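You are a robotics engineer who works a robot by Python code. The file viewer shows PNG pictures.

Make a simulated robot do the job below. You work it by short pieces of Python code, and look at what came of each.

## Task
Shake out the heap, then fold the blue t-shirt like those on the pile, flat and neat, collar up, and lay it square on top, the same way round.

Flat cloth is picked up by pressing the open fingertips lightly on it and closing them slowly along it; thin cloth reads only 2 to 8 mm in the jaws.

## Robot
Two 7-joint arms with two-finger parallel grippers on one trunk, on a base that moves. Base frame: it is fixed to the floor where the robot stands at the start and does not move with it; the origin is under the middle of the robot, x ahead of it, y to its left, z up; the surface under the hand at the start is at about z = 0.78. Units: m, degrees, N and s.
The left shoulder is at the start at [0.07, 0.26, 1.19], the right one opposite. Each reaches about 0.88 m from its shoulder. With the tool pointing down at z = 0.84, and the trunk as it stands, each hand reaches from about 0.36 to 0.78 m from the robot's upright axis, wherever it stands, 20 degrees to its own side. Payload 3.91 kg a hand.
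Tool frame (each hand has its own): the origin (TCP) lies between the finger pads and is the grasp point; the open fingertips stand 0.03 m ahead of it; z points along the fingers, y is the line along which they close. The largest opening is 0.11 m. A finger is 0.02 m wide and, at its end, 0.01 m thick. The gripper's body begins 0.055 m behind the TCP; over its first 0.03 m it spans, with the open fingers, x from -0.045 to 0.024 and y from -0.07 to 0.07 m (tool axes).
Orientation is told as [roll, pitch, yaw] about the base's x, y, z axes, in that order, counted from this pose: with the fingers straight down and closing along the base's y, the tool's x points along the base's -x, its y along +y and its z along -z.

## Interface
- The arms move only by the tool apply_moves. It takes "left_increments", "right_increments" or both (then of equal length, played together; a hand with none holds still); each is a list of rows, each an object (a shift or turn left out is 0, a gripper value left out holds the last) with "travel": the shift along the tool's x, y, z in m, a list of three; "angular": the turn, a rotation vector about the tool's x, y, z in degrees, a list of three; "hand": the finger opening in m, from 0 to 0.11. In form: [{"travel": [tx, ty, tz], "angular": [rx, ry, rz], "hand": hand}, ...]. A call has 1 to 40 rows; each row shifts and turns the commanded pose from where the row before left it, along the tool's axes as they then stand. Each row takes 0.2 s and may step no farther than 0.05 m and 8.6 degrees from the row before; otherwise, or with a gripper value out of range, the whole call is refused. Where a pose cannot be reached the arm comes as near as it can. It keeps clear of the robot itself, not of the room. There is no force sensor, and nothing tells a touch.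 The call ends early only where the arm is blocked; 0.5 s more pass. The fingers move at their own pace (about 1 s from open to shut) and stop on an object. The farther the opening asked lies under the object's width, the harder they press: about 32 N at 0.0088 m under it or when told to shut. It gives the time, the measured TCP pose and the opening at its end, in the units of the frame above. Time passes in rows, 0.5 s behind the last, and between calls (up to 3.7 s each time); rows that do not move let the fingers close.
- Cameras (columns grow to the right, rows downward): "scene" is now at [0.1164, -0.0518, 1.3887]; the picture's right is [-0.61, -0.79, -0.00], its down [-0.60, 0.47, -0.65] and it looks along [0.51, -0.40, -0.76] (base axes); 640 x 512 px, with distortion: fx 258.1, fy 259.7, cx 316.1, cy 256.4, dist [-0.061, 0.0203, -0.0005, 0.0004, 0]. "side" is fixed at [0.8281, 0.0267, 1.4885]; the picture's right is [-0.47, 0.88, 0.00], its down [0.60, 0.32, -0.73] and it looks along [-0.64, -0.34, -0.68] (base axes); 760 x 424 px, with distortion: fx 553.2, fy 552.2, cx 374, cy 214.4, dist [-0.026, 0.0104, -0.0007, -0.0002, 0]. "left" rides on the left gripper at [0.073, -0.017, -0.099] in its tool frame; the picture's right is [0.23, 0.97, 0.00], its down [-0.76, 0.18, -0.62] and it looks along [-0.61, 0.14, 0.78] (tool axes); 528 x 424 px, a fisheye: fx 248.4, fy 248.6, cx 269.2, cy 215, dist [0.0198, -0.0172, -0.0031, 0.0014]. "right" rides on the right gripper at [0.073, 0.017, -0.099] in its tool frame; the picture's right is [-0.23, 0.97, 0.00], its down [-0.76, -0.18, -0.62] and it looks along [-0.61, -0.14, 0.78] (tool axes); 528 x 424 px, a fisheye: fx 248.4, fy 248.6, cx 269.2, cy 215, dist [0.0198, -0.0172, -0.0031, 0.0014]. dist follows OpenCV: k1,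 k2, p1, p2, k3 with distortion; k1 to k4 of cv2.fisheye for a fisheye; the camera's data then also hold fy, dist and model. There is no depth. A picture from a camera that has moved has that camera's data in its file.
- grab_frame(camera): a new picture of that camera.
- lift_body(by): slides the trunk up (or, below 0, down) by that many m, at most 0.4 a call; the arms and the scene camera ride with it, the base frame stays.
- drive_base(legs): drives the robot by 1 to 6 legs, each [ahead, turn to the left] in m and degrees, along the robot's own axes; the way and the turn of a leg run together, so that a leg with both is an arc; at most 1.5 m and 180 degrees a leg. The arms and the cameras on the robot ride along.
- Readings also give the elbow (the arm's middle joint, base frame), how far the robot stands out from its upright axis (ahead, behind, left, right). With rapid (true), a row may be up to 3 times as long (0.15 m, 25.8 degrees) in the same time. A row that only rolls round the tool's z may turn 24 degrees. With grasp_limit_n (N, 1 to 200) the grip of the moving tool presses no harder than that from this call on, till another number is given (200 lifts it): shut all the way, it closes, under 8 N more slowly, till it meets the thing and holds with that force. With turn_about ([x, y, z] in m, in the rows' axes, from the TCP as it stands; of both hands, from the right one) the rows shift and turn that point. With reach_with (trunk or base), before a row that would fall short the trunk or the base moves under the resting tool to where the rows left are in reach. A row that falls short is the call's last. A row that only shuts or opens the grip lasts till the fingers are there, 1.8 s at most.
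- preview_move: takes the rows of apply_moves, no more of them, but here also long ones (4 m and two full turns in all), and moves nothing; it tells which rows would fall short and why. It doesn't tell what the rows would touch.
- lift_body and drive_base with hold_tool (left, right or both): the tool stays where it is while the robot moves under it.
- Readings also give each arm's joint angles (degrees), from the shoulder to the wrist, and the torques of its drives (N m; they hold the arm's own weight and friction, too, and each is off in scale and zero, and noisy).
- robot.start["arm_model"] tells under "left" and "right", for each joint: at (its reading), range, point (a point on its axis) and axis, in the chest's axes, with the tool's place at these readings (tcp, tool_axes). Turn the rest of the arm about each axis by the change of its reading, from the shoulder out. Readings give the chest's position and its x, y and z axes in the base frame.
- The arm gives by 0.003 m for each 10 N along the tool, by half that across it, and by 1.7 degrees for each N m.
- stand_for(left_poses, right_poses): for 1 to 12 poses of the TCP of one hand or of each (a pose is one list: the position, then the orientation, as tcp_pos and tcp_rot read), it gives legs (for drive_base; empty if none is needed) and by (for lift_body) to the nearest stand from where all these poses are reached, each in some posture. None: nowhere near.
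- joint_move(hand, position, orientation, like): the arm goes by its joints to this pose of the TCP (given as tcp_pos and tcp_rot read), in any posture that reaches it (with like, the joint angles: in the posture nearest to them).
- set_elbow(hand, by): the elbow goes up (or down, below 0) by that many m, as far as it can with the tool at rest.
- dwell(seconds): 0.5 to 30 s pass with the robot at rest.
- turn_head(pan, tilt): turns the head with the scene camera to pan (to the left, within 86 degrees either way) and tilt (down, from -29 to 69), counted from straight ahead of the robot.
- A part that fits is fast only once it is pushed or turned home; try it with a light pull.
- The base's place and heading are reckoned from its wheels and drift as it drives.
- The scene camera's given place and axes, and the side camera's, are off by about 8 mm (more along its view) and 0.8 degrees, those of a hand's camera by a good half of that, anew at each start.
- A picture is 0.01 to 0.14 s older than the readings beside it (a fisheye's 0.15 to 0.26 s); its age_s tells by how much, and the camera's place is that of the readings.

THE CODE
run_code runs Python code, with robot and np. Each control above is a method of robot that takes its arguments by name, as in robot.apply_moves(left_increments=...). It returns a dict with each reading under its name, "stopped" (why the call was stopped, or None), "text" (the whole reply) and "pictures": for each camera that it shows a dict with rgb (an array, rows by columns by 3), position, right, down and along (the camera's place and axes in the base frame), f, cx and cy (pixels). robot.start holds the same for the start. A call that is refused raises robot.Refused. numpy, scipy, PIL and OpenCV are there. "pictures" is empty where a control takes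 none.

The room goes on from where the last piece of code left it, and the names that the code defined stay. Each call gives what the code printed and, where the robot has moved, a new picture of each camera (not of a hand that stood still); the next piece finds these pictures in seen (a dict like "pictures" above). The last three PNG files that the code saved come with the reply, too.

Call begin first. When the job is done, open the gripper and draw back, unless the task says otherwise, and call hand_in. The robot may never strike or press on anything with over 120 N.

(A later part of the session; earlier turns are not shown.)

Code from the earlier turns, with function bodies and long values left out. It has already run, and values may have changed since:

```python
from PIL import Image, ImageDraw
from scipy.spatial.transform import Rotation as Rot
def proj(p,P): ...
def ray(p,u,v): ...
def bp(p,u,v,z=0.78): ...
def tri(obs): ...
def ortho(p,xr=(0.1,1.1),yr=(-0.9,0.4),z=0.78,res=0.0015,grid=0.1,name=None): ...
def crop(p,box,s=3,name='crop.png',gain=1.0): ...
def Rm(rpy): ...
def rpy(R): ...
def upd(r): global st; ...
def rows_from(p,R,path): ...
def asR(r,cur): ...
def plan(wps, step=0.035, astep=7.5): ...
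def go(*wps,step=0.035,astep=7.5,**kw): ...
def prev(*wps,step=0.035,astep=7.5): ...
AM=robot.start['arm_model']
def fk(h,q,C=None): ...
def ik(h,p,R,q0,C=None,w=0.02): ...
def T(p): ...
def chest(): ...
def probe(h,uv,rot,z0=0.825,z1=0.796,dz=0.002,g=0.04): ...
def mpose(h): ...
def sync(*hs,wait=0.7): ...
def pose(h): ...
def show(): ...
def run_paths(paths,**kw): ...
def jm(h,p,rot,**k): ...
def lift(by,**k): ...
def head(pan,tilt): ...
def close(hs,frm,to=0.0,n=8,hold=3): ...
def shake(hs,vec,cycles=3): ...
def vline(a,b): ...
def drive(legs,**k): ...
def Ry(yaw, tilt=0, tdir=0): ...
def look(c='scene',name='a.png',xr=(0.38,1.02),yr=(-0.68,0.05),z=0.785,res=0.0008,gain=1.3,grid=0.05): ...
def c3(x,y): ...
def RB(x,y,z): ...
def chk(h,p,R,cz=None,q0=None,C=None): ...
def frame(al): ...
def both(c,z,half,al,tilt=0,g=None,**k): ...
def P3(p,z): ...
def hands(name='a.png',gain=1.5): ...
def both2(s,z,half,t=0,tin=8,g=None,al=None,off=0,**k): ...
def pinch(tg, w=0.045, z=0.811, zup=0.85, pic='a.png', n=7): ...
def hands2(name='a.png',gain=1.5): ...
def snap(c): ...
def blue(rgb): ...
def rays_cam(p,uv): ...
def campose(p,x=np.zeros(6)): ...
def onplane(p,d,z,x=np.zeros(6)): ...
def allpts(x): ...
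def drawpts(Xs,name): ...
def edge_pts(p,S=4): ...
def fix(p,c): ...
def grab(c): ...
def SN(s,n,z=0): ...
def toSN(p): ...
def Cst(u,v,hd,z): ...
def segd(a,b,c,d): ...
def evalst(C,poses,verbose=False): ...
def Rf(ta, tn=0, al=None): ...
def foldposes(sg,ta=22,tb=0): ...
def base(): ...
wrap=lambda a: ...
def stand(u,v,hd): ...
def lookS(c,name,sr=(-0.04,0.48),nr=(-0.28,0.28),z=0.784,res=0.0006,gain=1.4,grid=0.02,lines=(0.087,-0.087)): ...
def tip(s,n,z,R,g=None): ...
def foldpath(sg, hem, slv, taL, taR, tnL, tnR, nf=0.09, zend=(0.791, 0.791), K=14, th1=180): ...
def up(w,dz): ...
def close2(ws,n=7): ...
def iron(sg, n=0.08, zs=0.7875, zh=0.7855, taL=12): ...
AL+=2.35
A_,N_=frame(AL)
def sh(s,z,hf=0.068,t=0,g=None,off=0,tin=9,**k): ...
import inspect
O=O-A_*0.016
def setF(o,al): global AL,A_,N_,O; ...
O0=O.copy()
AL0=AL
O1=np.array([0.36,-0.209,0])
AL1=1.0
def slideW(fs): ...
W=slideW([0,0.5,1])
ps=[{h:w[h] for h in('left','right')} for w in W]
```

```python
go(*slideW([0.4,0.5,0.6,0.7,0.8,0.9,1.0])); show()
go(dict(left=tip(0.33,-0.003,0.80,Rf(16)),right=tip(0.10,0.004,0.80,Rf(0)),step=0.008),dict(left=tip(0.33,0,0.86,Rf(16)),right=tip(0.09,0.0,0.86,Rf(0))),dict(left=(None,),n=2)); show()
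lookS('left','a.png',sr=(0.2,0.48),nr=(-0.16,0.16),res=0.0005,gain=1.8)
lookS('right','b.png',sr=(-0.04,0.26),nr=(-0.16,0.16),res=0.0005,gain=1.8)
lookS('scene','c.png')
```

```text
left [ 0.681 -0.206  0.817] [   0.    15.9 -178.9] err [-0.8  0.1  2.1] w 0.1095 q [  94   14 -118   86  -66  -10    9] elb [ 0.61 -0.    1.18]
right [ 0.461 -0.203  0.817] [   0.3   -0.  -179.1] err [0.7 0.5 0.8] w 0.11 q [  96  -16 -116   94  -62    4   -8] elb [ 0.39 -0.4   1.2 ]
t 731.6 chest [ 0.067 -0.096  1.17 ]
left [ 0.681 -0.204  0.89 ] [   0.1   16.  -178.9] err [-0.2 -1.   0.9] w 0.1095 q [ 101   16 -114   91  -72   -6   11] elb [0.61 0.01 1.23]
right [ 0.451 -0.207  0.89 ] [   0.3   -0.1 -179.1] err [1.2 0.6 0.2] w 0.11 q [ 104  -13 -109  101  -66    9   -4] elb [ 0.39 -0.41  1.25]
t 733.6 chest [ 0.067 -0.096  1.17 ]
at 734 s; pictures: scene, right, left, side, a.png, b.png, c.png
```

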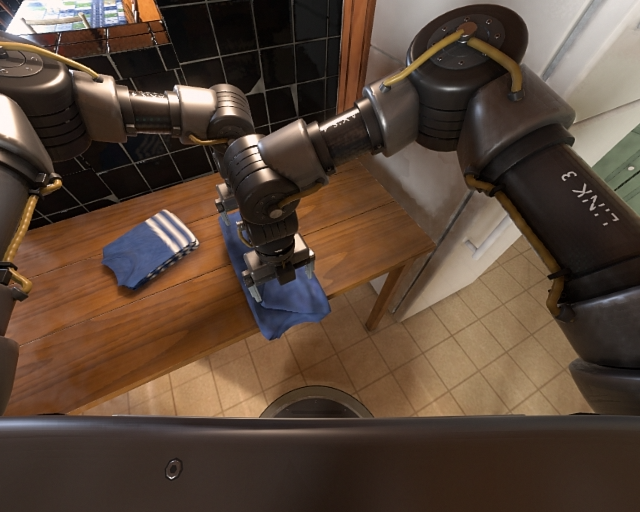

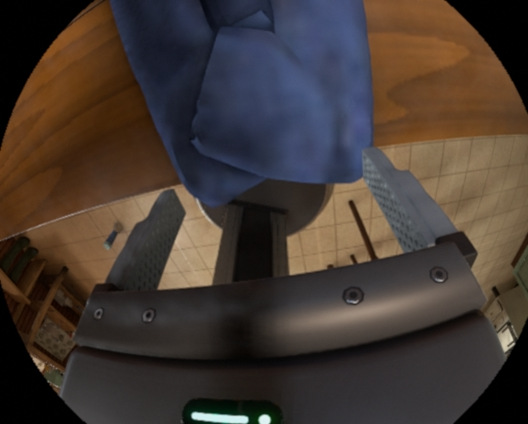

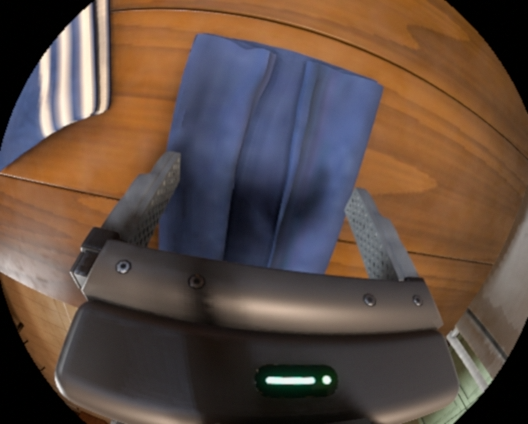

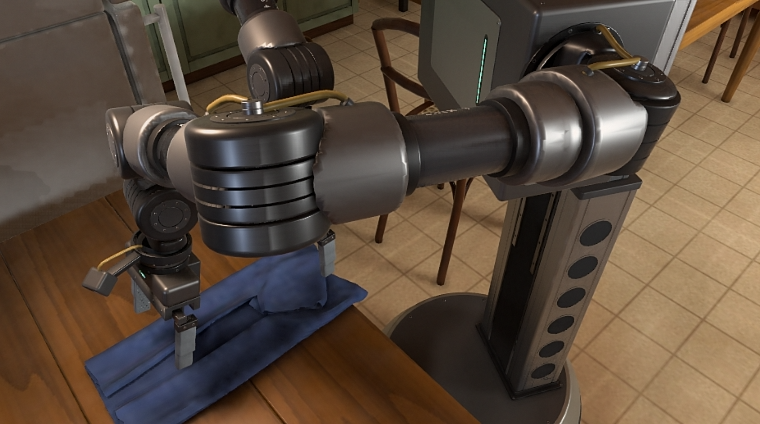

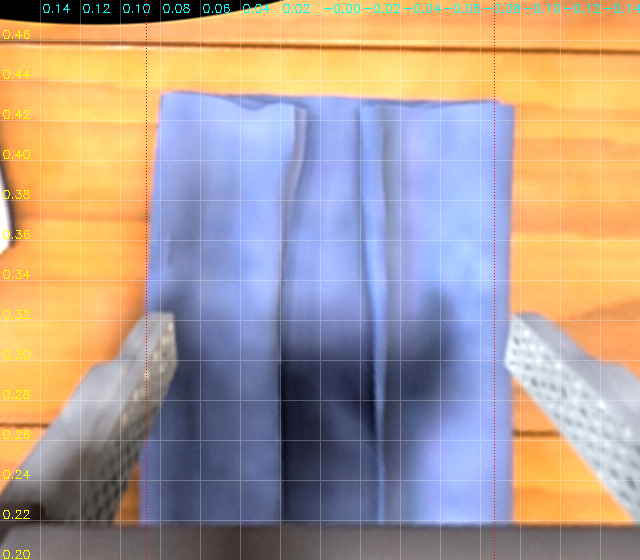

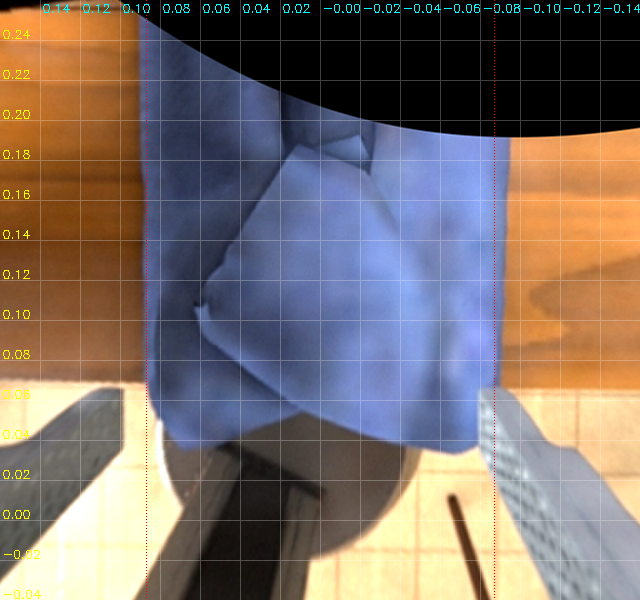

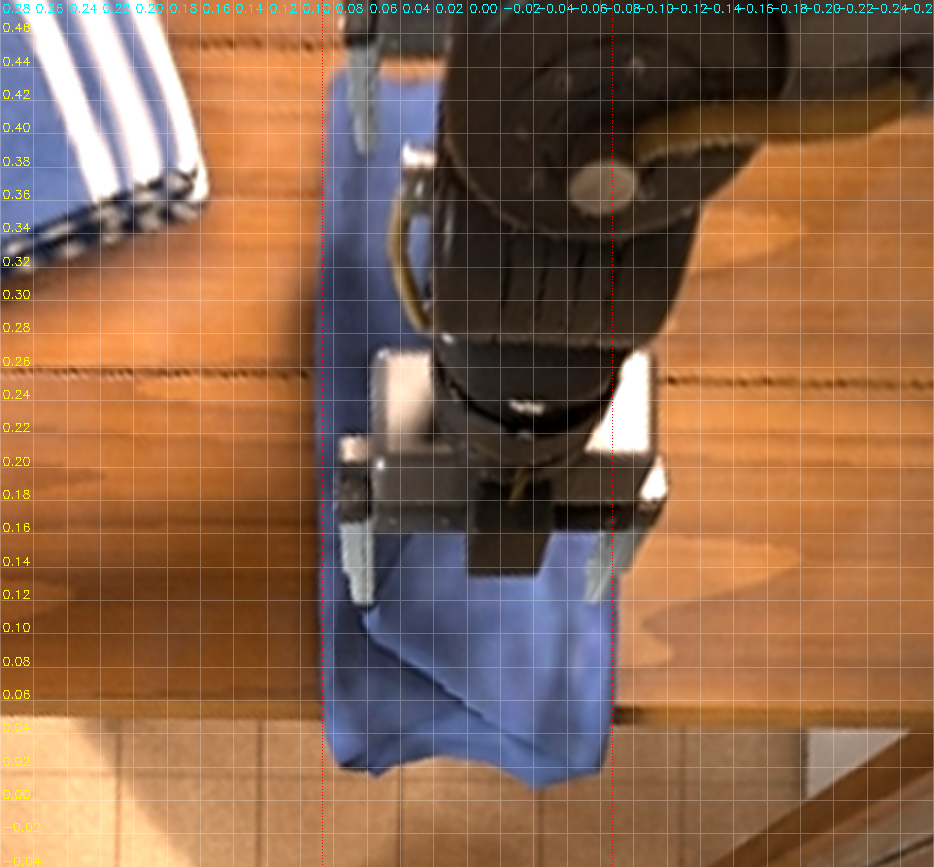

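```python
setF(O+N_*0.006,AL-1.7); print(O,AL)
def P_(w): return {h:w[h] for h in('left','right')}
for t in (40,55):
  ps=[P_(sh(0.04,0.83,0.069,t)),P_(sh(0.05,0.775,0.069,t))]
  for (u,v,hd) in [(0.068,-0.096,-26),(0.068,-0.096,-15),(0.0,-0.15,-8),(-0.05,-0.15,-8),(0,-0.2,0),(-0.06,-0.2,0)]:
    print(t,(u,v,hd),[evalst(Cst(u,v,hd,cz),ps) for cz in (1.15,1.25)])
for s1 in (0.28,0.40):
 for t in (-25,-40):
  ps=[P_(sh(s1-0.17,0.99,0.069,0)),P_(sh(s1-0.08,0.9,0.069,t/2)),P_(sh(s1,0.80,0.069,t))]
  for (u,v,hd) in [(0.068,-0.096,-15),(0.1,-0.2,0),(0.18,-0.2,0),(0.25,-0.2,0),(0.2,-0.15,-5)]:
    print(s1,t,(u,v,hd),[tuple(map(float,evalst(Cst(u,v,hd,cz),ps))) for cz in (1.15,1.25)])
```

```text
[ 0.36  -0.203  0.   ] -0.7
40 (0.068, -0.096, -26) [(np.float64(2.75), np.float64(0.147), np.float64(-0.48)), (np.float64(1.23), np.float64(0.147), 0)]
40 (0.068, -0.096, -15) [(np.float64(2.22), np.float64(0.147), np.float64(-0.35)), (np.float64(1.04), np.float64(0.147), 0)]
40 (0.0, -0.15, -8) [(np.float64(1.41), np.float64(0.147), np.float64(-0.34)), (np.float64(0.87), np.float64(0.147), 0)]
40 (-0.05, -0.15, -8) [(np.float64(0.97), np.float64(0.147), np.float64(-0.49)), (np.float64(0.81), np.float64(0.147), np.float64(-0.54))]
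40 (0, -0.2, 0) [(np.float64(1.25), np.float64(0.147), np.float64(-0.3)), (np.float64(0.81), np.float64(0.147), np.float64(-0.59))]
40 (-0.06, -0.2, 0) [(np.float64(0.92), np.float64(0.147), np.float64(-0.41)), (np.float64(0.9), np.float64(0.147), np.float64(-0.42))]
55 (0.068, -0.096, -26) [(np.float64(2.59), np.float64(0.147), np.float64(-0.54)), (np.float64(2.18), np.float64(0.147), np.float64(-0.49))]
55 (0.068, -0.096, -15) [(np.float64(1.87), np.float64(0.147), np.float64(-0.57)), (np.float64(1.69), np.float64(0.147), np.float64(-0.53))]
55 (0.0, -0.15, -8) [(np.float64(1.0), np.float64(0.147), np.float64(-0.58)), (np.float64(0.97), np.float64(0.147), np.float64(-0.54))]
55 (-0.05, -0.15, -8) [(np.float64(0.95), np.float64(0.147), np.float64(-0.57)), (np.float64(1.06), np.float64(0.147), np.float64(-0.5))]
55 (0, -0.2, 0) [(np.float64(0.98), np.float64(0.147), np.float64(-0.58)), (np.float64(0.92), np.float64(0.147), np.float64(-0.56))]
55 (-0.06, -0.2, 0) [(np.float64(0.88), np.float64(0.147), np.float64(-0.59)), (np.float64(0.91), np.float64(0.147), np.float64(-0.55))]
0.28 -25 (0.068, -0.096, -15) [(1.61, 0.147, -0.53), (1.92, 0.147, -0.53)]
0.28 -25 (0.1, -0.2, 0) [(0.89, 0.147, -0.55), (0.94, 0.147, -0.53)]
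0.28 -25 (0.18, -0.2, 0) [(1.12, 0.147, -0.55), (1.17, 0.147, -0.54)]
0.28 -25 (0.25, -0.2, 0) [(2.06, 0.127, -0.54), (2.11, 0.124, -0.53)]
0.28 -25 (0.2, -0.15, -5) [(1.47, 0.147, -0.55), (1.53, 0.147, -0.54)]
0.28 -40 (0.068, -0.096, -15) [(2.59, 0.147, -0.53), (2.92, 0.147, -0.53)]
0.28 -40 (0.1, -0.2, 0) [(1.39, 0.147, -0.55), (1.72, 0.147, -0.53)]
0.28 -40 (0.18, -0.2, 0) [(1.12, 0.147, -0.55), (1.17, 0.147, -0.54)]
0.28 -40 (0.25, -0.2, 0) [(2.06, 0.127, -0.55), (2.11, 0.124, -0.54)]
0.28 -40 (0.2, -0.15, -5) [(1.47, 0.147, -0.54), (1.53, 0.147, -0.54)]
0.4 -25 (0.068, -0.096, -15) [(3.28, 0.147, -0.47), (3.64, 0.147, -0.48)]
0.4 -25 (0.1, -0.2, 0) [(2.03, 0.147, -0.54), (2.36, 0.147, -0.54)]
0.4 -25 (0.18, -0.2, 0) [(1.0, 0.147, -0.55), (1.29, 0.147, -0.54)]
0.4 -25 (0.25, -0.2, 0) [(0.92, 0.147, -0.55), (0.93, 0.147, -0.54)]
0.4 -25 (0.2, -0.15, -5) [(0.98, 0.147, -0.55), (1.16, 0.147, -0.54)]
0.4 -40 (0.068, -0.096, -15) [(4.24, 0.147, -0.47), (4.62, 0.147, -0.48)]
0.4 -40 (0.1, -0.2, 0) [(2.91, 0.147, -0.54), (3.28, 0.147, -0.54)]
0.4 -40 (0.18, -0.2, 0) [(1.89, 0.147, -0.55), (2.22, 0.147, -0.54)]
0.4 -40 (0.25, -0.2, 0) [(1.03, 0.147, -0.55), (1.36, 0.147, -0.53)]
0.4 -40 (0.2, -0.15, -5) [(1.83, 0.147, -0.55), (2.14, 0.147, -0.54)]
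at 734 s; pictures: none, as the robot has not moved
```

```python
hd=base()[2]
go(dict(left=(SN(0.30,0.08,1.0),),right=(SN(0.10,-0.08,1.0),)))
go(dict(left=(RB(0.47,0.13,1.0),Ry(hd-90),0.08),right=(RB(0.47,-0.13,1.0),Ry(hd+90),0.08))); show()
lift(0.06)
drive([[0.10,0]]); print(base())
stand(-0.005,-0.19,0); show()
p=grab('scene'); Image.fromarray(np.clip(p['rgb']*1.3,0,255).astype(np.uint8)).resize((1280,1024),Image.LANCZOS).save('a.png')
lookS('scene','c.png')
```

```text
left [ 0.547 -0.189  1.001] [   0.     0.  -116.5] err [-0.9 -2.1  1.2] w 0.0794 q [ 119   18 -112  113  -67   20   94] elb [0.58 0.04 1.34]
right [ 0.432 -0.418  1.002] [-0.1  0.  63.7] err [-1.5  2.2  1.5] w 0.0799 q [ 118   18 -110  114  -69   20   94] elb [ 0.27 -0.59  1.33]
t 739.9 chest [ 0.069 -0.096  1.169]
(np.float64(0.16280734925489504), np.float64(-0.14047995240814481), -25.9)
legs 42.3 -0.175
base [-0.008 -0.192 -0.5  ]
left [ 0.463 -0.068  1.061] [  0.   -0.1 -90.9] err [0. 0. 0.] w 0.0794 q [ 118   18 -112  113  -67   20   94] elb [0.4  0.15 1.39]
right [ 0.461 -0.325  1.062] [-0.  -0.1 89.3] err [0. 0. 0.] w 0.0799 q [ 118   18 -111  114  -68   20   94] elb [ 0.39 -0.55  1.39]
t 751.5 chest [-0.006 -0.191  1.23 ]
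at 751 s; pictures: scene, right, left, side, a.png, c.png
```

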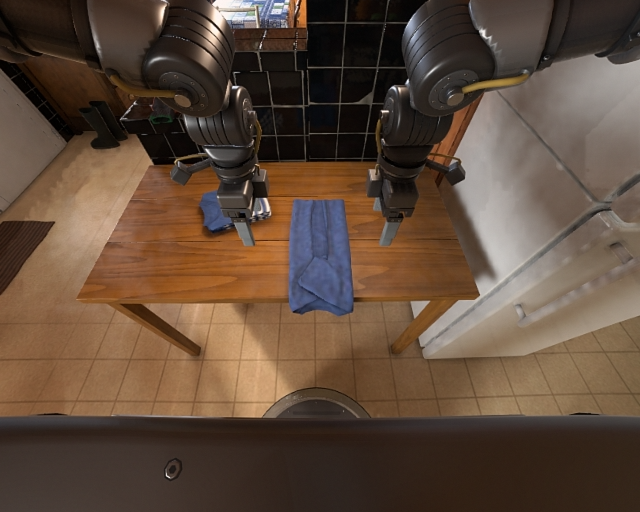

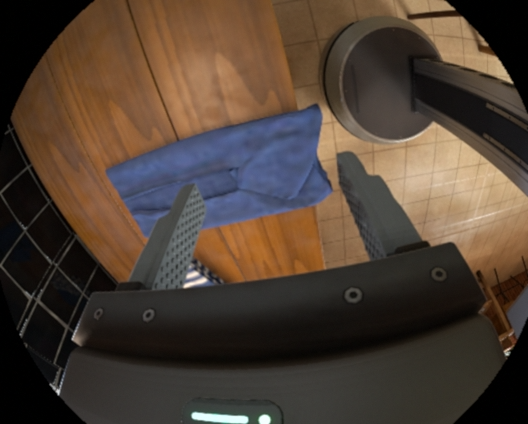

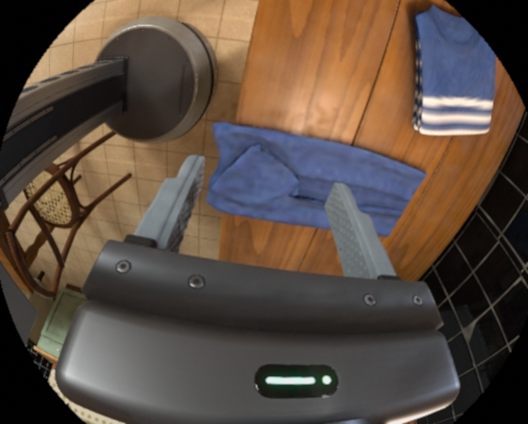

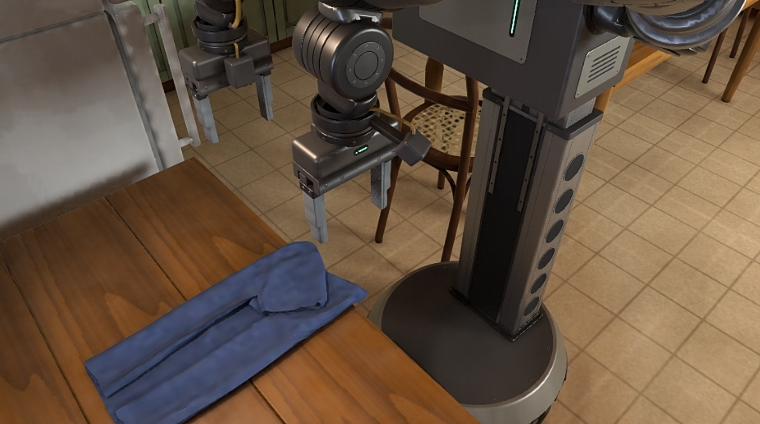

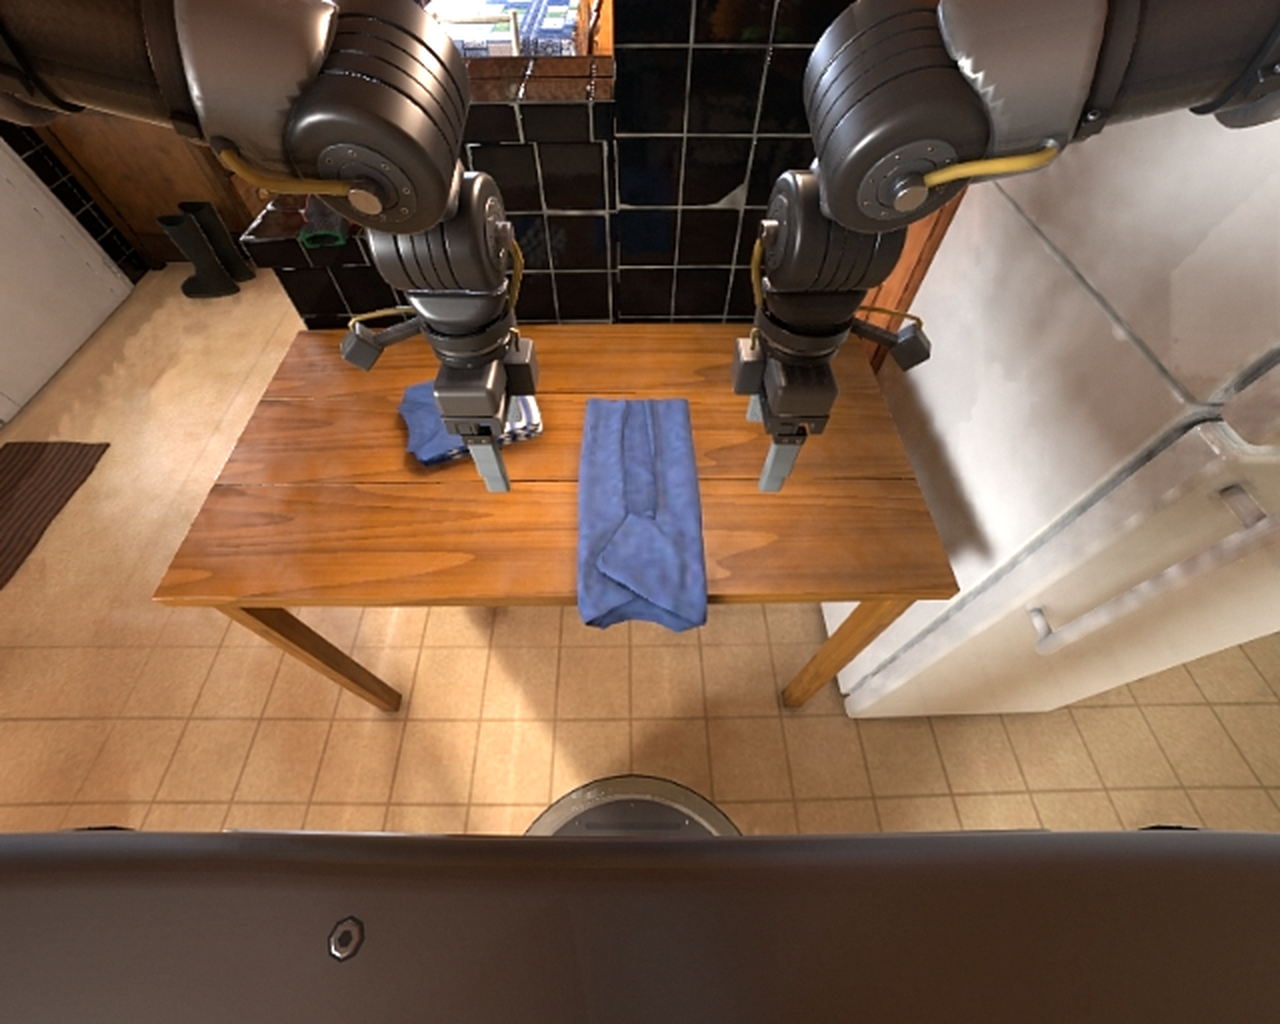

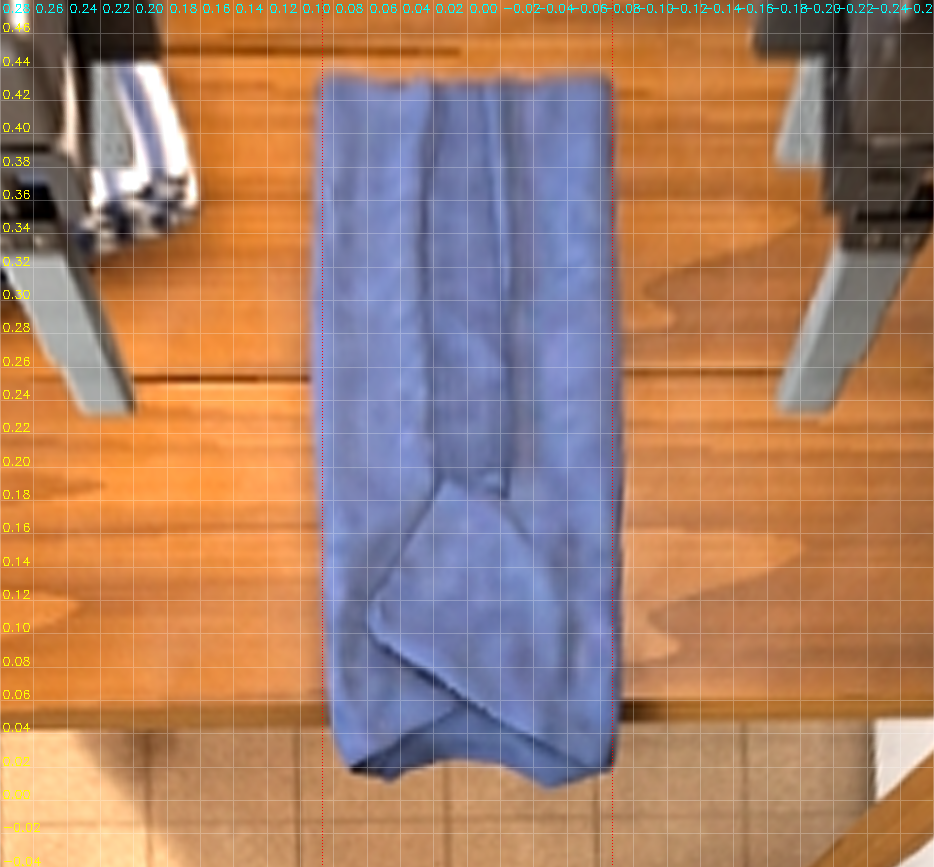

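```python
for t in (60,70,80):
  ps=[P_(sh(0.0,0.83,0.069,50)),P_(sh(-0.01,0.76,0.069,t)),P_(sh(0.05,0.76,0.069,t)),P_(sh(0.05,0.79,0.069,t))]
  print(t,[tuple(map(float,evalst(Cst(-0.008,-0.192,0,cz),ps))) for cz in (1.1,1.15,1.23,1.3)])
  evalst(Cst(-0.008,-0.192,0,1.23),ps[1:3],True)
go(sh(0.05,0.90,0.10,15,0.09),sh(0.02,0.83,0.085,45,0.09),dict(left=(None,),n=2)); show()
a,b=hands('a.png')
```

```text
60 [(1.89, 0.147, -0.58), (1.26, 0.147, -0.58), (1.0, 0.147, -0.53), (0.96, 0.147, -0.54)]
left [ 0.325 -0.129  0.775] [  49.   10. -122.  117.  -53. -115.   79.] 1.0 0.0 elb [0.34 0.11 0.97]
right [ 0.323 -0.276  0.775] [  54.   10. -131.  119.  -41. -115.   78.] 1.0 0.0 elb [ 0.35 -0.49  0.99]
left [ 0.385 -0.13   0.775] [  58.    8. -124.  112.  -54. -104.   86.] 0.91 0.0 elb [0.37 0.1  1.01]
right [ 0.383 -0.277  0.775] [  58.   11. -125.  114.  -55. -106.   87.] 0.92 0.0 elb [ 0.37 -0.5   1.01]
70 [(1.89, 0.147, -0.56), (1.91, 0.147, -0.55), (1.55, 0.147, -0.46), (1.14, 0.147, -0.54)]
left [ 0.323 -0.129  0.77 ] [  60.   -3. -147.  113.  -23. -115.   76.] 1.0 0.011 elb [0.38 0.03 1.02]
right [ 0.321 -0.276  0.77 ] [  61.   -0. -147.  115.  -24. -115.   78.] 1.0 0.013 elb [ 0.38 -0.43  1.02]
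left [ 0.383 -0.13   0.77 ] [  56.    4. -131.  107.  -54. -115.   91.] 1.0 0.0 elb [0.37 0.07 1.  ]
right [ 0.381 -0.277  0.77 ] [  59.    5. -136.  109.  -45. -115.   89.] 1.0 0.0 elb [ 0.37 -0.46  1.01]
80 [(2.24, 0.147, -0.57), (2.53, 0.147, -0.55), (2.19, 0.147, -0.43), (1.78, 0.147, -0.54)]
left [ 0.322 -0.129  0.765] [  59.   -4. -147.  108.  -28. -115.   80.] 1.0 0.026 elb [0.37 0.03 1.01]
right [ 0.32  -0.276  0.765] [  59.   -1. -147.  110.  -29. -115.   81.] 1.0 0.029 elb [ 0.37 -0.43  1.01]
left [ 0.382 -0.13   0.765] [  61.   -4. -147.  102.  -32. -115.   85.] 1.0 0.01 elb [0.38 0.02 1.02]
right [ 0.38  -0.277  0.765] [  61.   -1. -147.  104.  -33. -115.   86.] 1.0 0.013 elb [ 0.38 -0.43  1.03]
['left hand out of reach, approached as far as the arm can: row 8 (row 8: joint 2, 3, 5, 7 at its end (1 is at the shoulder); short by 0.004 m and 1.0 degrees)', 'right hand out of reach, approached as far as the arm can: row 8 (row 8: joint 2, 3, 5, 7 at its end (1 is at the shoulder); short by 0.006 m and 2.0 degrees)']
left [ 0.373 -0.109  0.872] [ 36.4  -7.2 -95.8] err [0. 0. 0.] w 0.0896 q [  94  -23 -146  136  -83  -58  171] elb [ 0.41 -0.1   1.23]
right [ 0.372 -0.296  0.878] [-36.   -7.4  94.5] err [0. 0. 0.] w 0.0898 q [  95  -22 -147  139  -83  -60  172] elb [ 0.41 -0.3   1.24]
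t 754.9 chest [-0.008 -0.191  1.234]
Traceback (most recent call last):
  File "code104", line 5, in <module>
    go(sh(0.05,0.90,0.10,15,0.09),sh(0.02,0.83,0.085,45,0.09),dict(left=(None,),n=2)); show()
    ~~^^^^^^^^^^^^^^^^^^^^^^^^^^^^^^^^^^^^^^^^^^^^^^^^^^^^^^^^^^^^^^^^^^^^^^^^^^^^^^^
  File "code3", line 53, in go
    def go(*wps,step=0.035,astep=7.5,**kw): return run_paths(plan(wps,step,astep),**kw)
                                                   ~~~~~~~~~^^^^^^^^^^^^^^^^^^^^^^^^^^^
  File "code14", line 19, in run_paths
    print(bad); sync(); show(); raise RuntimeError('move fell short')
                                ^^^^^^^^^^^^^^^^^^^^^^^^^^^^^^^^^^^^^
RuntimeError: move fell short
at 755 s; pictures: scene, right, left, side
```

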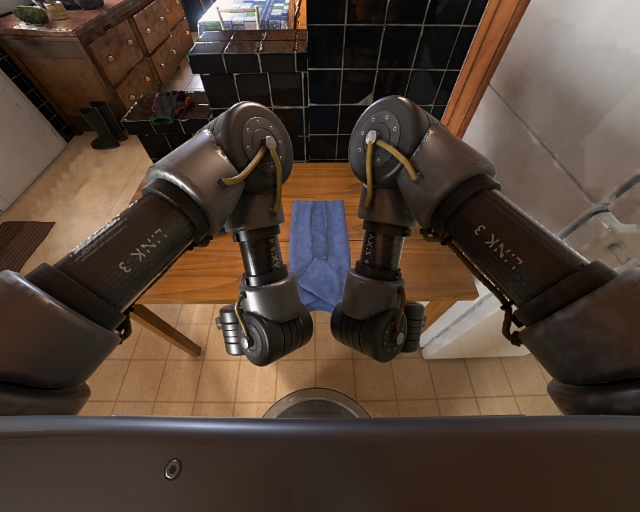

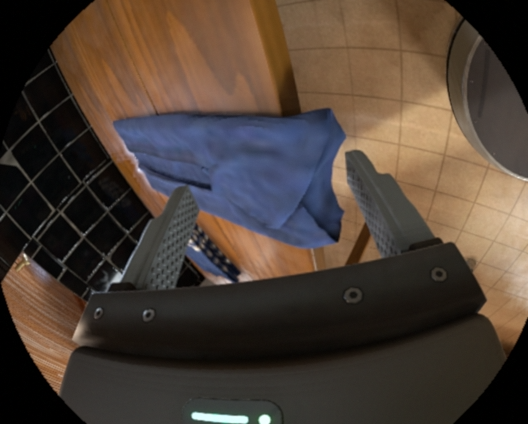

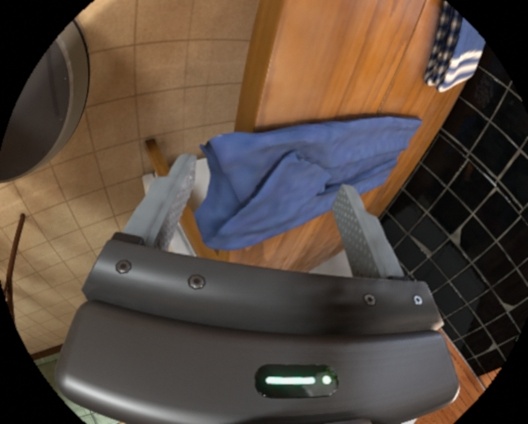

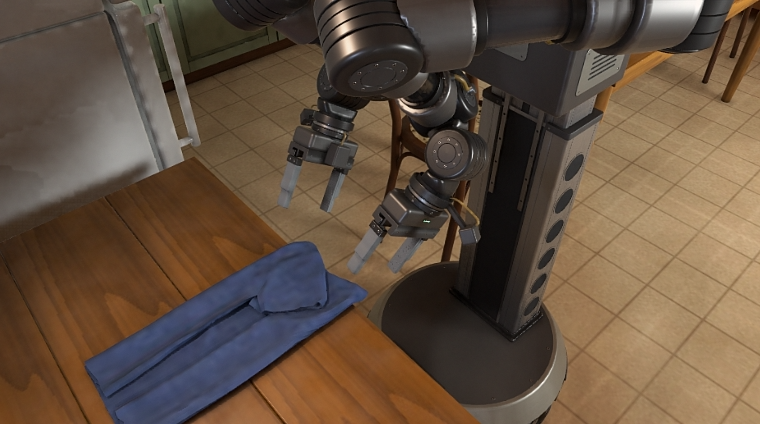

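```python
a=grab('left'); b=grab('right')
crop(a,(170,110,290,270),6,'a.png',2.0); crop(b,(260,90,380,260),6,'b.png',2.2)
print(np.array(AM['left']['range']).tolist())
```

```text
[[-66.0, 170.0], [-23.0, 147.0], [-147.0, 147.0], [2.0, 144.0], [-84.0, 84.0], [-115.0, 115.0], [-172.0, 172.0]]
at 755 s; pictures: a.png, b.png
```

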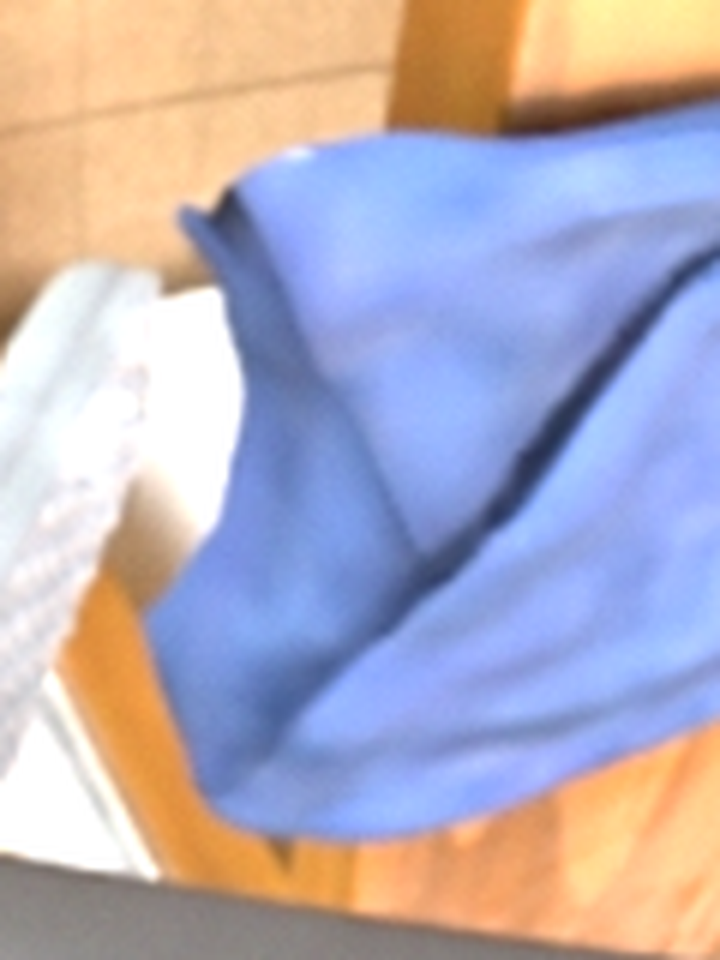

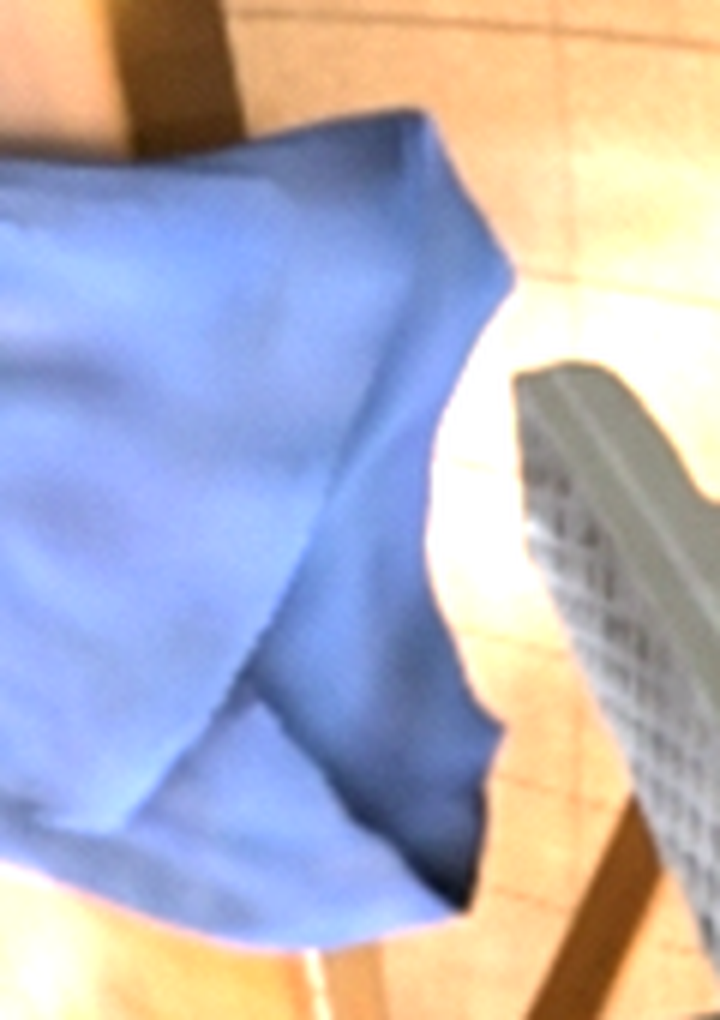

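```python
def L_(x,y): return (a,170+x/6,110+y/6)
def R_(x,y): return (b,260+x/6,90+y/6)
for nm,l,r in [('Lpeak',(180,210),(503,730)),('Lcorner',(232,185),(467,912)),('Rpeak',(145,622),(514,275)),('Rcorner',(212,808),(425,110)),('V',(425,560),(250,670))]:
    r_=tri([L_(*l),R_(*r)]); P=r_[0] if isinstance(r_,tuple) else r_
    print(nm,r_,np.round(toSN(P),3))
```

```text
Lpeak (array([ 0.391, -0.154,  0.743]), [array([0.9, 0. ]), array([ 0.7, -0. ])]) [0.031 0.049]
Lcorner (array([ 0.387, -0.131,  0.772]), [array([1.7, 0.1]), array([ 1.2, -0.1])]) [0.026 0.072]
Rpeak (array([ 0.387, -0.257,  0.74 ]), [array([ 0.5, -0. ]), array([ 0.8, -0. ])]) [ 0.028 -0.054]
Rcorner (array([ 0.39 , -0.296,  0.764]), [array([-0.8,  0. ]), array([-1.3,  0.1])]) [ 0.031 -0.092]
V (array([ 0.419, -0.204,  0.788]), [array([-0.2, -0. ]), array([-0.2,  0. ])]) [ 0.059 -0.   ]
at 755 s; pictures: none, as the robot has not moved
```

```python
go(sh(0.05,0.92,0.12,12,0.09)); show()
for h in('left','right'):
    r=upd(robot.set_elbow(hand=h,by=-0.2)); print(r['text'][:200])
sync(); show()
r=prev(sh(0.02,0.86,0.09,45),sh(0.04,0.78,0.069,52))
```

```text
left [ 0.406 -0.079  0.95 ] [ 12.3  -8.6 -92.8] err [0.9 0.3 1.2] w 0.0896 q [ 106   18 -120  132  -57  -19  107] elb [0.42 0.15 1.32]
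right [ 0.403 -0.328  0.945] [-12.3  -8.7  91.3] err [ 0.9  0.1 -4. ] w 0.0898 q [ 105   21 -120  133  -58  -20  105] elb [ 0.42 -0.56  1.32]
t 756.7 chest [-0.008 -0.191  1.238]
time_s: 758.0
left_tcp_pos: [0.3527, -0.2161, 0.9503]
left_tcp_rot: [12.4, -8.9, -113.3]
left_grip_width: 0.0896
left_joint angles: [87.3, 22.9, -94.2, 132.1, -82.7, -19.6, 106.7]
left_joint torques: 
time_s: 759.3
left_tcp_pos: [0.3534, -0.2166, 0.9515]
left_tcp_rot: [12.4, -8.9, -113.4]
left_grip_width: 0.0896
left_joint angles: [92.1, 23.0, -91.9, 134.4, -83.5, -14.0, 109.5]
left_joint torques: 
left [ 0.407 -0.079  0.951] [ 12.3  -8.9 -92.9] err [0. 0. 0.] w 0.0896 q [ 92  23 -92 134 -84 -14 110] elb [0.43 0.18 1.22]
right [ 0.404 -0.328  0.947] [-12.2  -8.6  91.3] err [0. 0. 0.] w 0.0898 q [ 92  26 -93 135 -83 -15 108] elb [ 0.41 -0.59  1.22]
t 760.0 chest [-0.007 -0.191  1.207]
left hand would fall short: row 4, 5, 6, 7, 8 (row 4: joint 2, 4 at its end (1 is at the shoulder); short by 0.009 m and 3.0 degrees; another posture of the arm reaches the last pose; with reach_with the robot looks for a place from which the rows are in reach)
right hand would fall short: row 3, 4, 5 (row 3: joint 4, 5 at its end (1 is at the shoulder); short by 0.017 m and 7.0 degrees; another posture of the arm reaches the last pose; with reach_with the robot looks for a place from which the rows are in reach)
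at 760 s; pictures: scene, right, left, side
```

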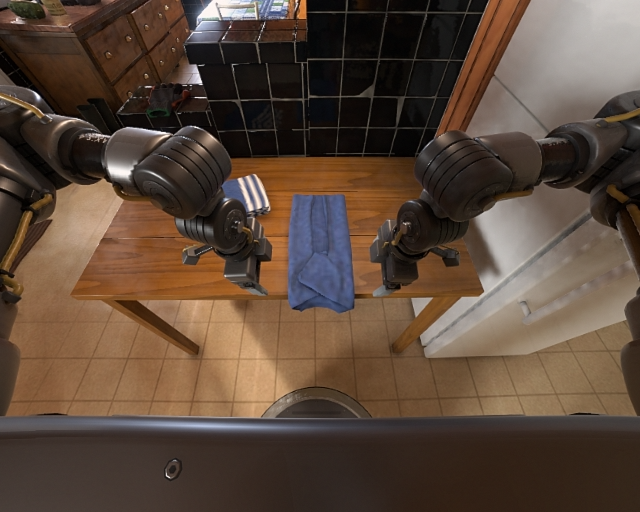

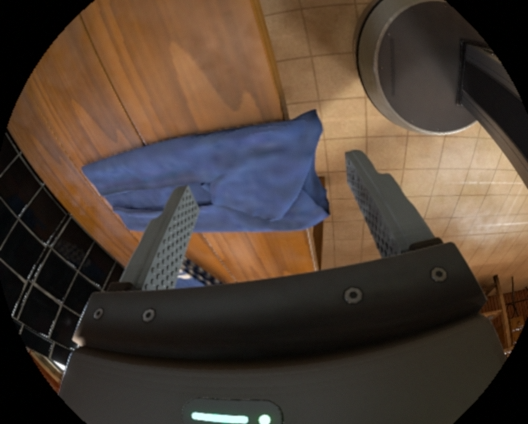

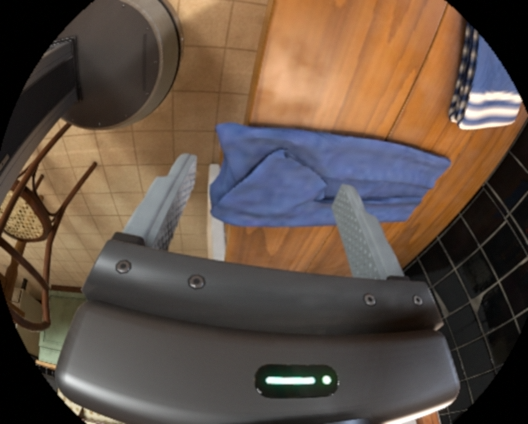

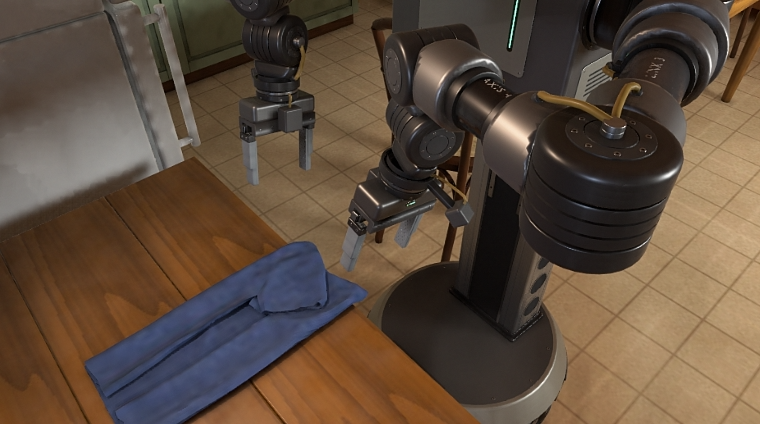

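```python
def Rg(h,phi,dlt,th,flip=False):
    # finger azimuth phi inward from +A; th: flip angle about +N; dlt: extra lean down
    sg=1 if h=='left' else -1
    az=AL-sg*phi
    R=Ry(az-sg*90+(180 if flip else 0),90,az)           # horizontal, closing vertical
    R=Rot.from_rotvec(N_*np.radians(th)).as_matrix()@R
    d=R[:,2]; ax=np.cross(d,[0,0,-1.]); n=np.linalg.norm(ax)
    if n>1e-6: R=Rot.from_rotvec(ax/n*np.radians(dlt)).as_matrix()@R
    return R
def shg(s,z,phi,dlt,th,hf=0.066,off=-0.005,g=None,flip=False,**k):
    return dict(left=tip(s,off+hf,z,Rg('left',phi,dlt,th,flip),g),right=tip(s,off-hf,z,Rg('right',phi,dlt,th,flip),g),**k)
def ev2(C,ps,q0,verbose=False):
    q=dict(left=np.array(q0,float),right=np.array(q0,float)); out=[]
    for p_ in ps:
        row=[]
        for h in('right',):
            qq,e,a_,pt,mx=ik(h,p_[h][0],p_[h][1],q[h],C); q[h]=qq; row.append(mx+e*20+a_*0.05)
            if verbose: print('  ',qq.round(0),round(mx,2),round(e,3),'elb',pt[3].round(2),'wr',pt[5].round(2))
        out.append(round(float(max(row)),2))
    return out
for phi in (0,45,70,90):
  for flip in (False,True):
    if phi==0 and flip: continue
    ps=[shg(0.04,0.76,phi,30,0,flip=flip),shg(0.02,0.85,phi,20,30,flip=flip),shg(0.05,0.95,phi,10,60,flip=flip),shg(0.1,0.98,phi,5,90,flip=flip)]
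    for q7 in ((90,) if not flip else (-90,100)):
      print(phi,flip,q7,[ev2(Cst(-0.008,-0.192,0,cz),ps,[70,20,-115,110,-50,-50,q7]) for cz in (1.15,1.25,1.35)])
```

```text
0 False 90 [[1.12, 1.3, 2.95, 4.2], [0.96, 0.95, 1.89, 3.45], [0.93, 0.84, 1.02, 2.32]]
45 False 90 [[1.27, 1.92, 3.71, 0.66], [1.94, 1.45, 2.49, 0.62], [2.89, 2.12, 2.6, 0.59]]
45 True -90 [[1.27, 1.92, 3.69, 4.66], [1.94, 1.45, 2.49, 4.11], [2.89, 2.12, 2.6, 4.35]]
45 True 100 [[0.82, 1.51, 3.64, 3.47], [0.63, 0.99, 2.43, 2.94], [0.59, 0.77, 2.14, 3.93]]
70 False 90 [[0.7, 0.89, 0.88, 0.65], [0.46, 0.7, 0.75, 0.56], [0.41, 0.45, 0.57, 0.47]]
70 True -90 [[2.84, 2.53, 3.53, 4.2], [3.49, 2.88, 3.13, 4.22], [2.65, 1.85, 0.95, 0.77]]
70 True 100 [[0.79, 1.3, 3.14, 4.85], [0.67, 0.93, 2.55, 3.88], [0.58, 0.81, 1.35, 2.83]]
90 False 90 [[0.54, 0.7, 0.71, 0.59], [0.47, 0.49, 0.56, 0.44], [0.49, 0.44, 0.41, 0.42]]
90 True -90 [[3.29, 1.59, 0.86, 0.68], [3.06, 1.86, 0.93, 0.74], [1.88, 2.68, 0.95, 0.77]]
90 True 100 [[0.76, 0.98, 2.76, 3.89], [0.67, 0.87, 1.6, 2.96], [0.58, 0.77, 0.99, 1.85]]
at 760 s; pictures: none, as the robot has not moved
```

```python
for phi in (70,90):
  for ub in (0.0,0.1):
    ps=[shg(0.04,0.76,phi,30,0),shg(0.02,0.85,phi,20,30),shg(0.05,0.95,phi,10,60),shg(0.1,0.98,phi,5,90),shg(0.17,0.92,phi,12,120),shg(0.23,0.85,phi,25,150),shg(0.28,0.80,phi,38,170),shg(0.40,0.80,phi,38,170)]
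    print(phi,ub); ev2(Cst(ub,-0.192,0,1.25),ps,[70,20,-115,110,-50,-50,90],True)
```

```text
70 0.0
   [ 13.  42. -53. 107. -26.  -8. -59.] 0.47 0.0 elb [ 0.16 -0.68  0.96] wr [ 0.33 -0.45  0.87]
   [ 18.  48. -52. 124. -32. -15. -18.] 0.71 0.0 elb [ 0.17 -0.72  1.  ] wr [ 0.32 -0.46  0.96]
   [ 41.  53. -61. 128. -36.  -5.  28.] 0.77 0.0 elb [ 0.24 -0.74  1.07] wr [ 0.37 -0.47  1.05]
   [ 56.  50. -68. 114. -39.  14.  57.] 0.58 0.0 elb [ 0.3  -0.72  1.11] wr [ 0.46 -0.47  1.07]
   [ 67.  38. -83.  85. -44.  33.  73.] 0.57 0.0 elb [ 0.37 -0.66  1.13] wr [ 0.56 -0.47  1.03]
   [  74.   19. -102.   48.  -48.   52.   85.] 0.69 0.0 elb [ 0.42 -0.55  1.14] wr [ 0.64 -0.45  0.98]
   [  68.    2. -135.   12.   -1.   78.  139.] 0.92 0.001 elb [ 0.41 -0.44  1.09] wr [ 0.69 -0.43  0.95]
   [  71.    2. -135.   10.   -0.   66.  142.] 0.92 0.061 elb [ 0.42 -0.44  1.1 ] wr [ 0.71 -0.43  0.98]
70 0.1
   [  59.    2. -147.  129.  -84. -115.   93.] 1.0 0.038 elb [ 0.48 -0.45  1.03] wr [ 0.27 -0.4   0.91]
   [  68.    2. -147.  144.  -84. -115.  119.] 1.0 0.021 elb [ 0.51 -0.45  1.08] wr [ 0.28 -0.42  0.98]
   [  80.   -3. -147.  144.  -84. -115.  158.] 1.0 0.064 elb [ 0.54 -0.41  1.16] wr [ 0.33 -0.4   1.01]
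   [  83.   -0. -145.  144.  -84. -115.  172.] 1.0 0.067 elb [ 0.54 -0.43  1.18] wr [ 0.35 -0.4   1.02]
   [ 57.  47. -76. 108. -43.  19.  78.] 0.52 0.0 elb [ 0.41 -0.71  1.1 ] wr [ 0.56 -0.47  1.03]
   [ 65.  35. -88.  83. -48.  30.  93.] 0.6 0.0 elb [ 0.47 -0.64  1.11] wr [ 0.64 -0.45  0.98]
   [ 68.  23. -95.  60. -52.  36. 101.] 0.65 0.0 elb [ 0.5  -0.57  1.11] wr [ 0.69 -0.43  0.95]
   [  68.    2. -135.   11.   -0.   77.  140.] 0.92 0.011 elb [ 0.51 -0.44  1.09] wr [ 0.79 -0.43  0.95]
90 0.0
   [ 31.  42. -68.  96. -36.  10. -62.] 0.46 0.0 elb [ 0.24 -0.68  1.  ] wr [ 0.4  -0.47  0.87]
   [ 28.  48. -61. 109. -34.  14. -26.] 0.51 0.0 elb [ 0.21 -0.72  1.02] wr [ 0.38 -0.48  0.93]
   [ 32.  50. -55. 114. -32.  22.  14.] 0.58 0.0 elb [ 0.22 -0.73  1.04] wr [ 0.41 -0.49  0.99]
   [ 38.  47. -56. 106. -31.  30.  47.] 0.47 0.0 elb [ 0.25 -0.71  1.04] wr [ 0.46 -0.49  1.  ]
   [ 48.  40. -66.  86. -36.  35.  70.] 0.45 0.0 elb [ 0.31 -0.68  1.06] wr [ 0.53 -0.49  0.97]
   [ 58.  30. -76.  65. -43.  35.  92.] 0.53 0.0 elb [ 0.36 -0.62  1.07] wr [ 0.59 -0.48  0.94]
   [ 66.  17. -88.  39. -47.  38. 106.] 0.62 0.0 elb [ 0.41 -0.53  1.1 ] wr [ 0.64 -0.45  0.94]
   [  68.    3. -125.   10.   -0.   59.  150.] 0.88 0.037 elb [ 0.41 -0.45  1.09] wr [ 0.7  -0.44  0.96]
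90 0.1
   [ 16.  47. -62. 111. -34.   0. -66.] 0.53 0.0 elb [ 0.26 -0.71  0.99] wr [ 0.4  -0.47  0.87]
   [ 12.  53. -56. 123. -32.   6. -31.] 0.7 0.0 elb [ 0.24 -0.74  1.01] wr [ 0.38 -0.48  0.93]
   [ 17.  56. -51. 129. -29.  13.  11.] 0.79 0.0 elb [ 0.26 -0.75  1.03] wr [ 0.41 -0.49  0.99]
   [ 22.  53. -47. 124. -30.  21.  45.] 0.71 0.0 elb [ 0.28 -0.74  1.03] wr [ 0.46 -0.49  1.  ]
   [ 34.  48. -58. 107. -34.  24.  71.] 0.48 0.0 elb [ 0.34 -0.72  1.03] wr [ 0.53 -0.49  0.97]
   [ 45.  41. -67.  91. -41.  20.  96.] 0.56 0.0 elb [ 0.39 -0.68  1.04] wr [ 0.59 -0.48  0.94]
   [ 53.  33. -73.  77. -48.  15. 113.] 0.66 0.0 elb [ 0.44 -0.63  1.05] wr [ 0.64 -0.45  0.94]
   [  68.   12. -100.   30.  -39.   49.  113.] 0.68 0.0 elb [ 0.52 -0.5   1.11] wr [ 0.76 -0.45  0.94]
at 760 s; pictures: none, as the robot has not moved
```

```python
PH=85
w1=shg(0.03,0.90,PH,65,0,hf=0.12,g=0.07); w2=shg(0.02,0.86,PH,32,0,hf=0.115,g=0.07)
r=prev(w1,w2)
if 'short' not in r['text']:
    go(w1); show(); go(w2); show()
```

```text
every row is in reach
left [ 0.389 -0.075  0.925] [  24.8   -0.1 -175.9] err [-1.6  0.9 -2.6] w 0.0698 q [ 87  37 -96 132 -61 -10   5] elb [0.39 0.27 1.19]
right [ 0.386 -0.341  0.925] [-25.   -0.2 174.3] err [-1.  -0.3 -2. ] w 0.0704 q [ 86  42 -96 133 -61  -9   2] elb [ 0.36 -0.69  1.18]
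t 763.0 chest [-0.007 -0.192  1.209]
left [ 0.378 -0.066  0.875] [  57.8   -0.2 -175.6] err [-1.4  2.1 -1.2] w 0.0698 q [ 56  56 -90 123 -23   0 -38] elb [0.27 0.36 1.08]
right [ 0.374 -0.349  0.875] [-58.1  -0.3 174.1] err [-2.2 -0.5 -1.4] w 0.0704 q [ 57  60 -92 122 -22   4 -39] elb [ 0.24 -0.76  1.1 ]
t 764.7 chest [-0.008 -0.191  1.217]
at 765 s; pictures: scene, right, left, side
```

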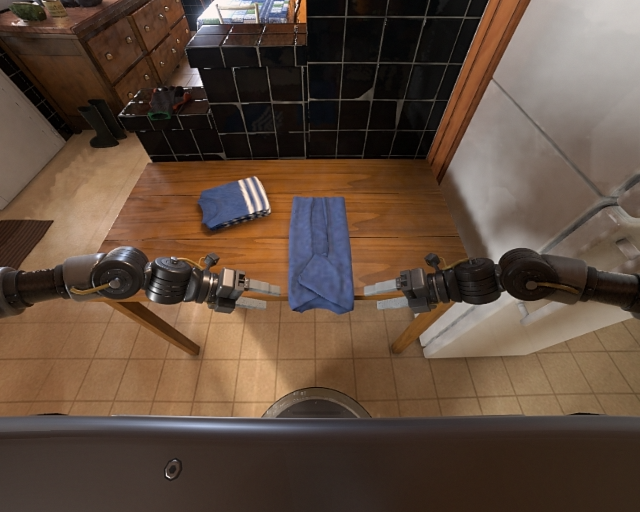

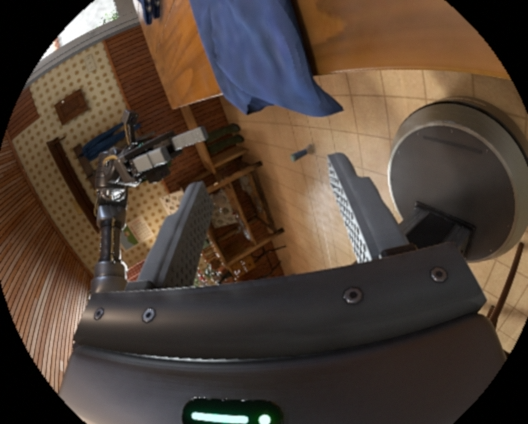

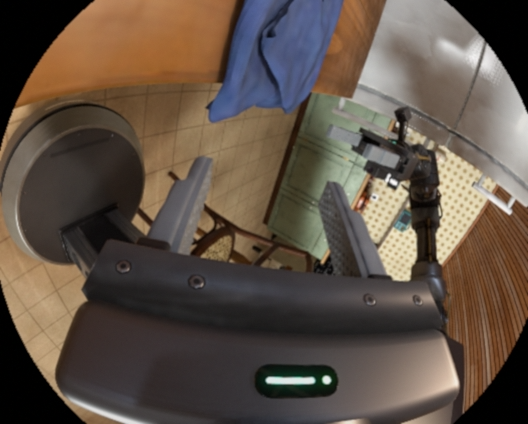

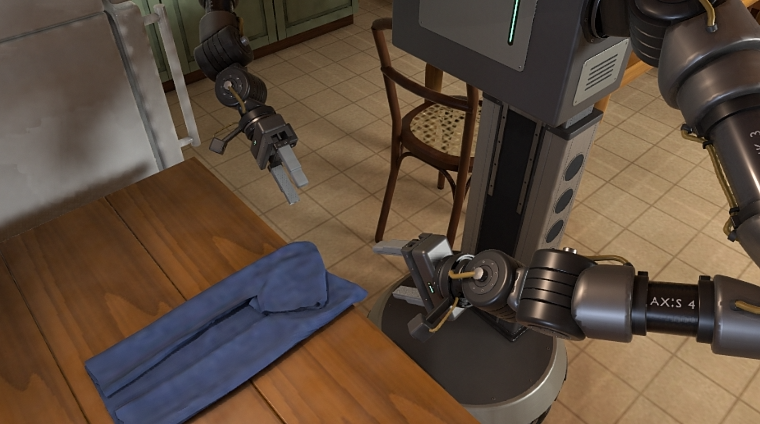

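```python
head(-60,45)
p=grab('scene'); im=np.clip(p['rgb']*1.3,0,255).astype(np.uint8)
Image.fromarray(im).resize((1280,1024),Image.LANCZOS).save('a.png'); pF=p
head(0,55)
```

```text
at 768 s; pictures: scene, side, a.png
```

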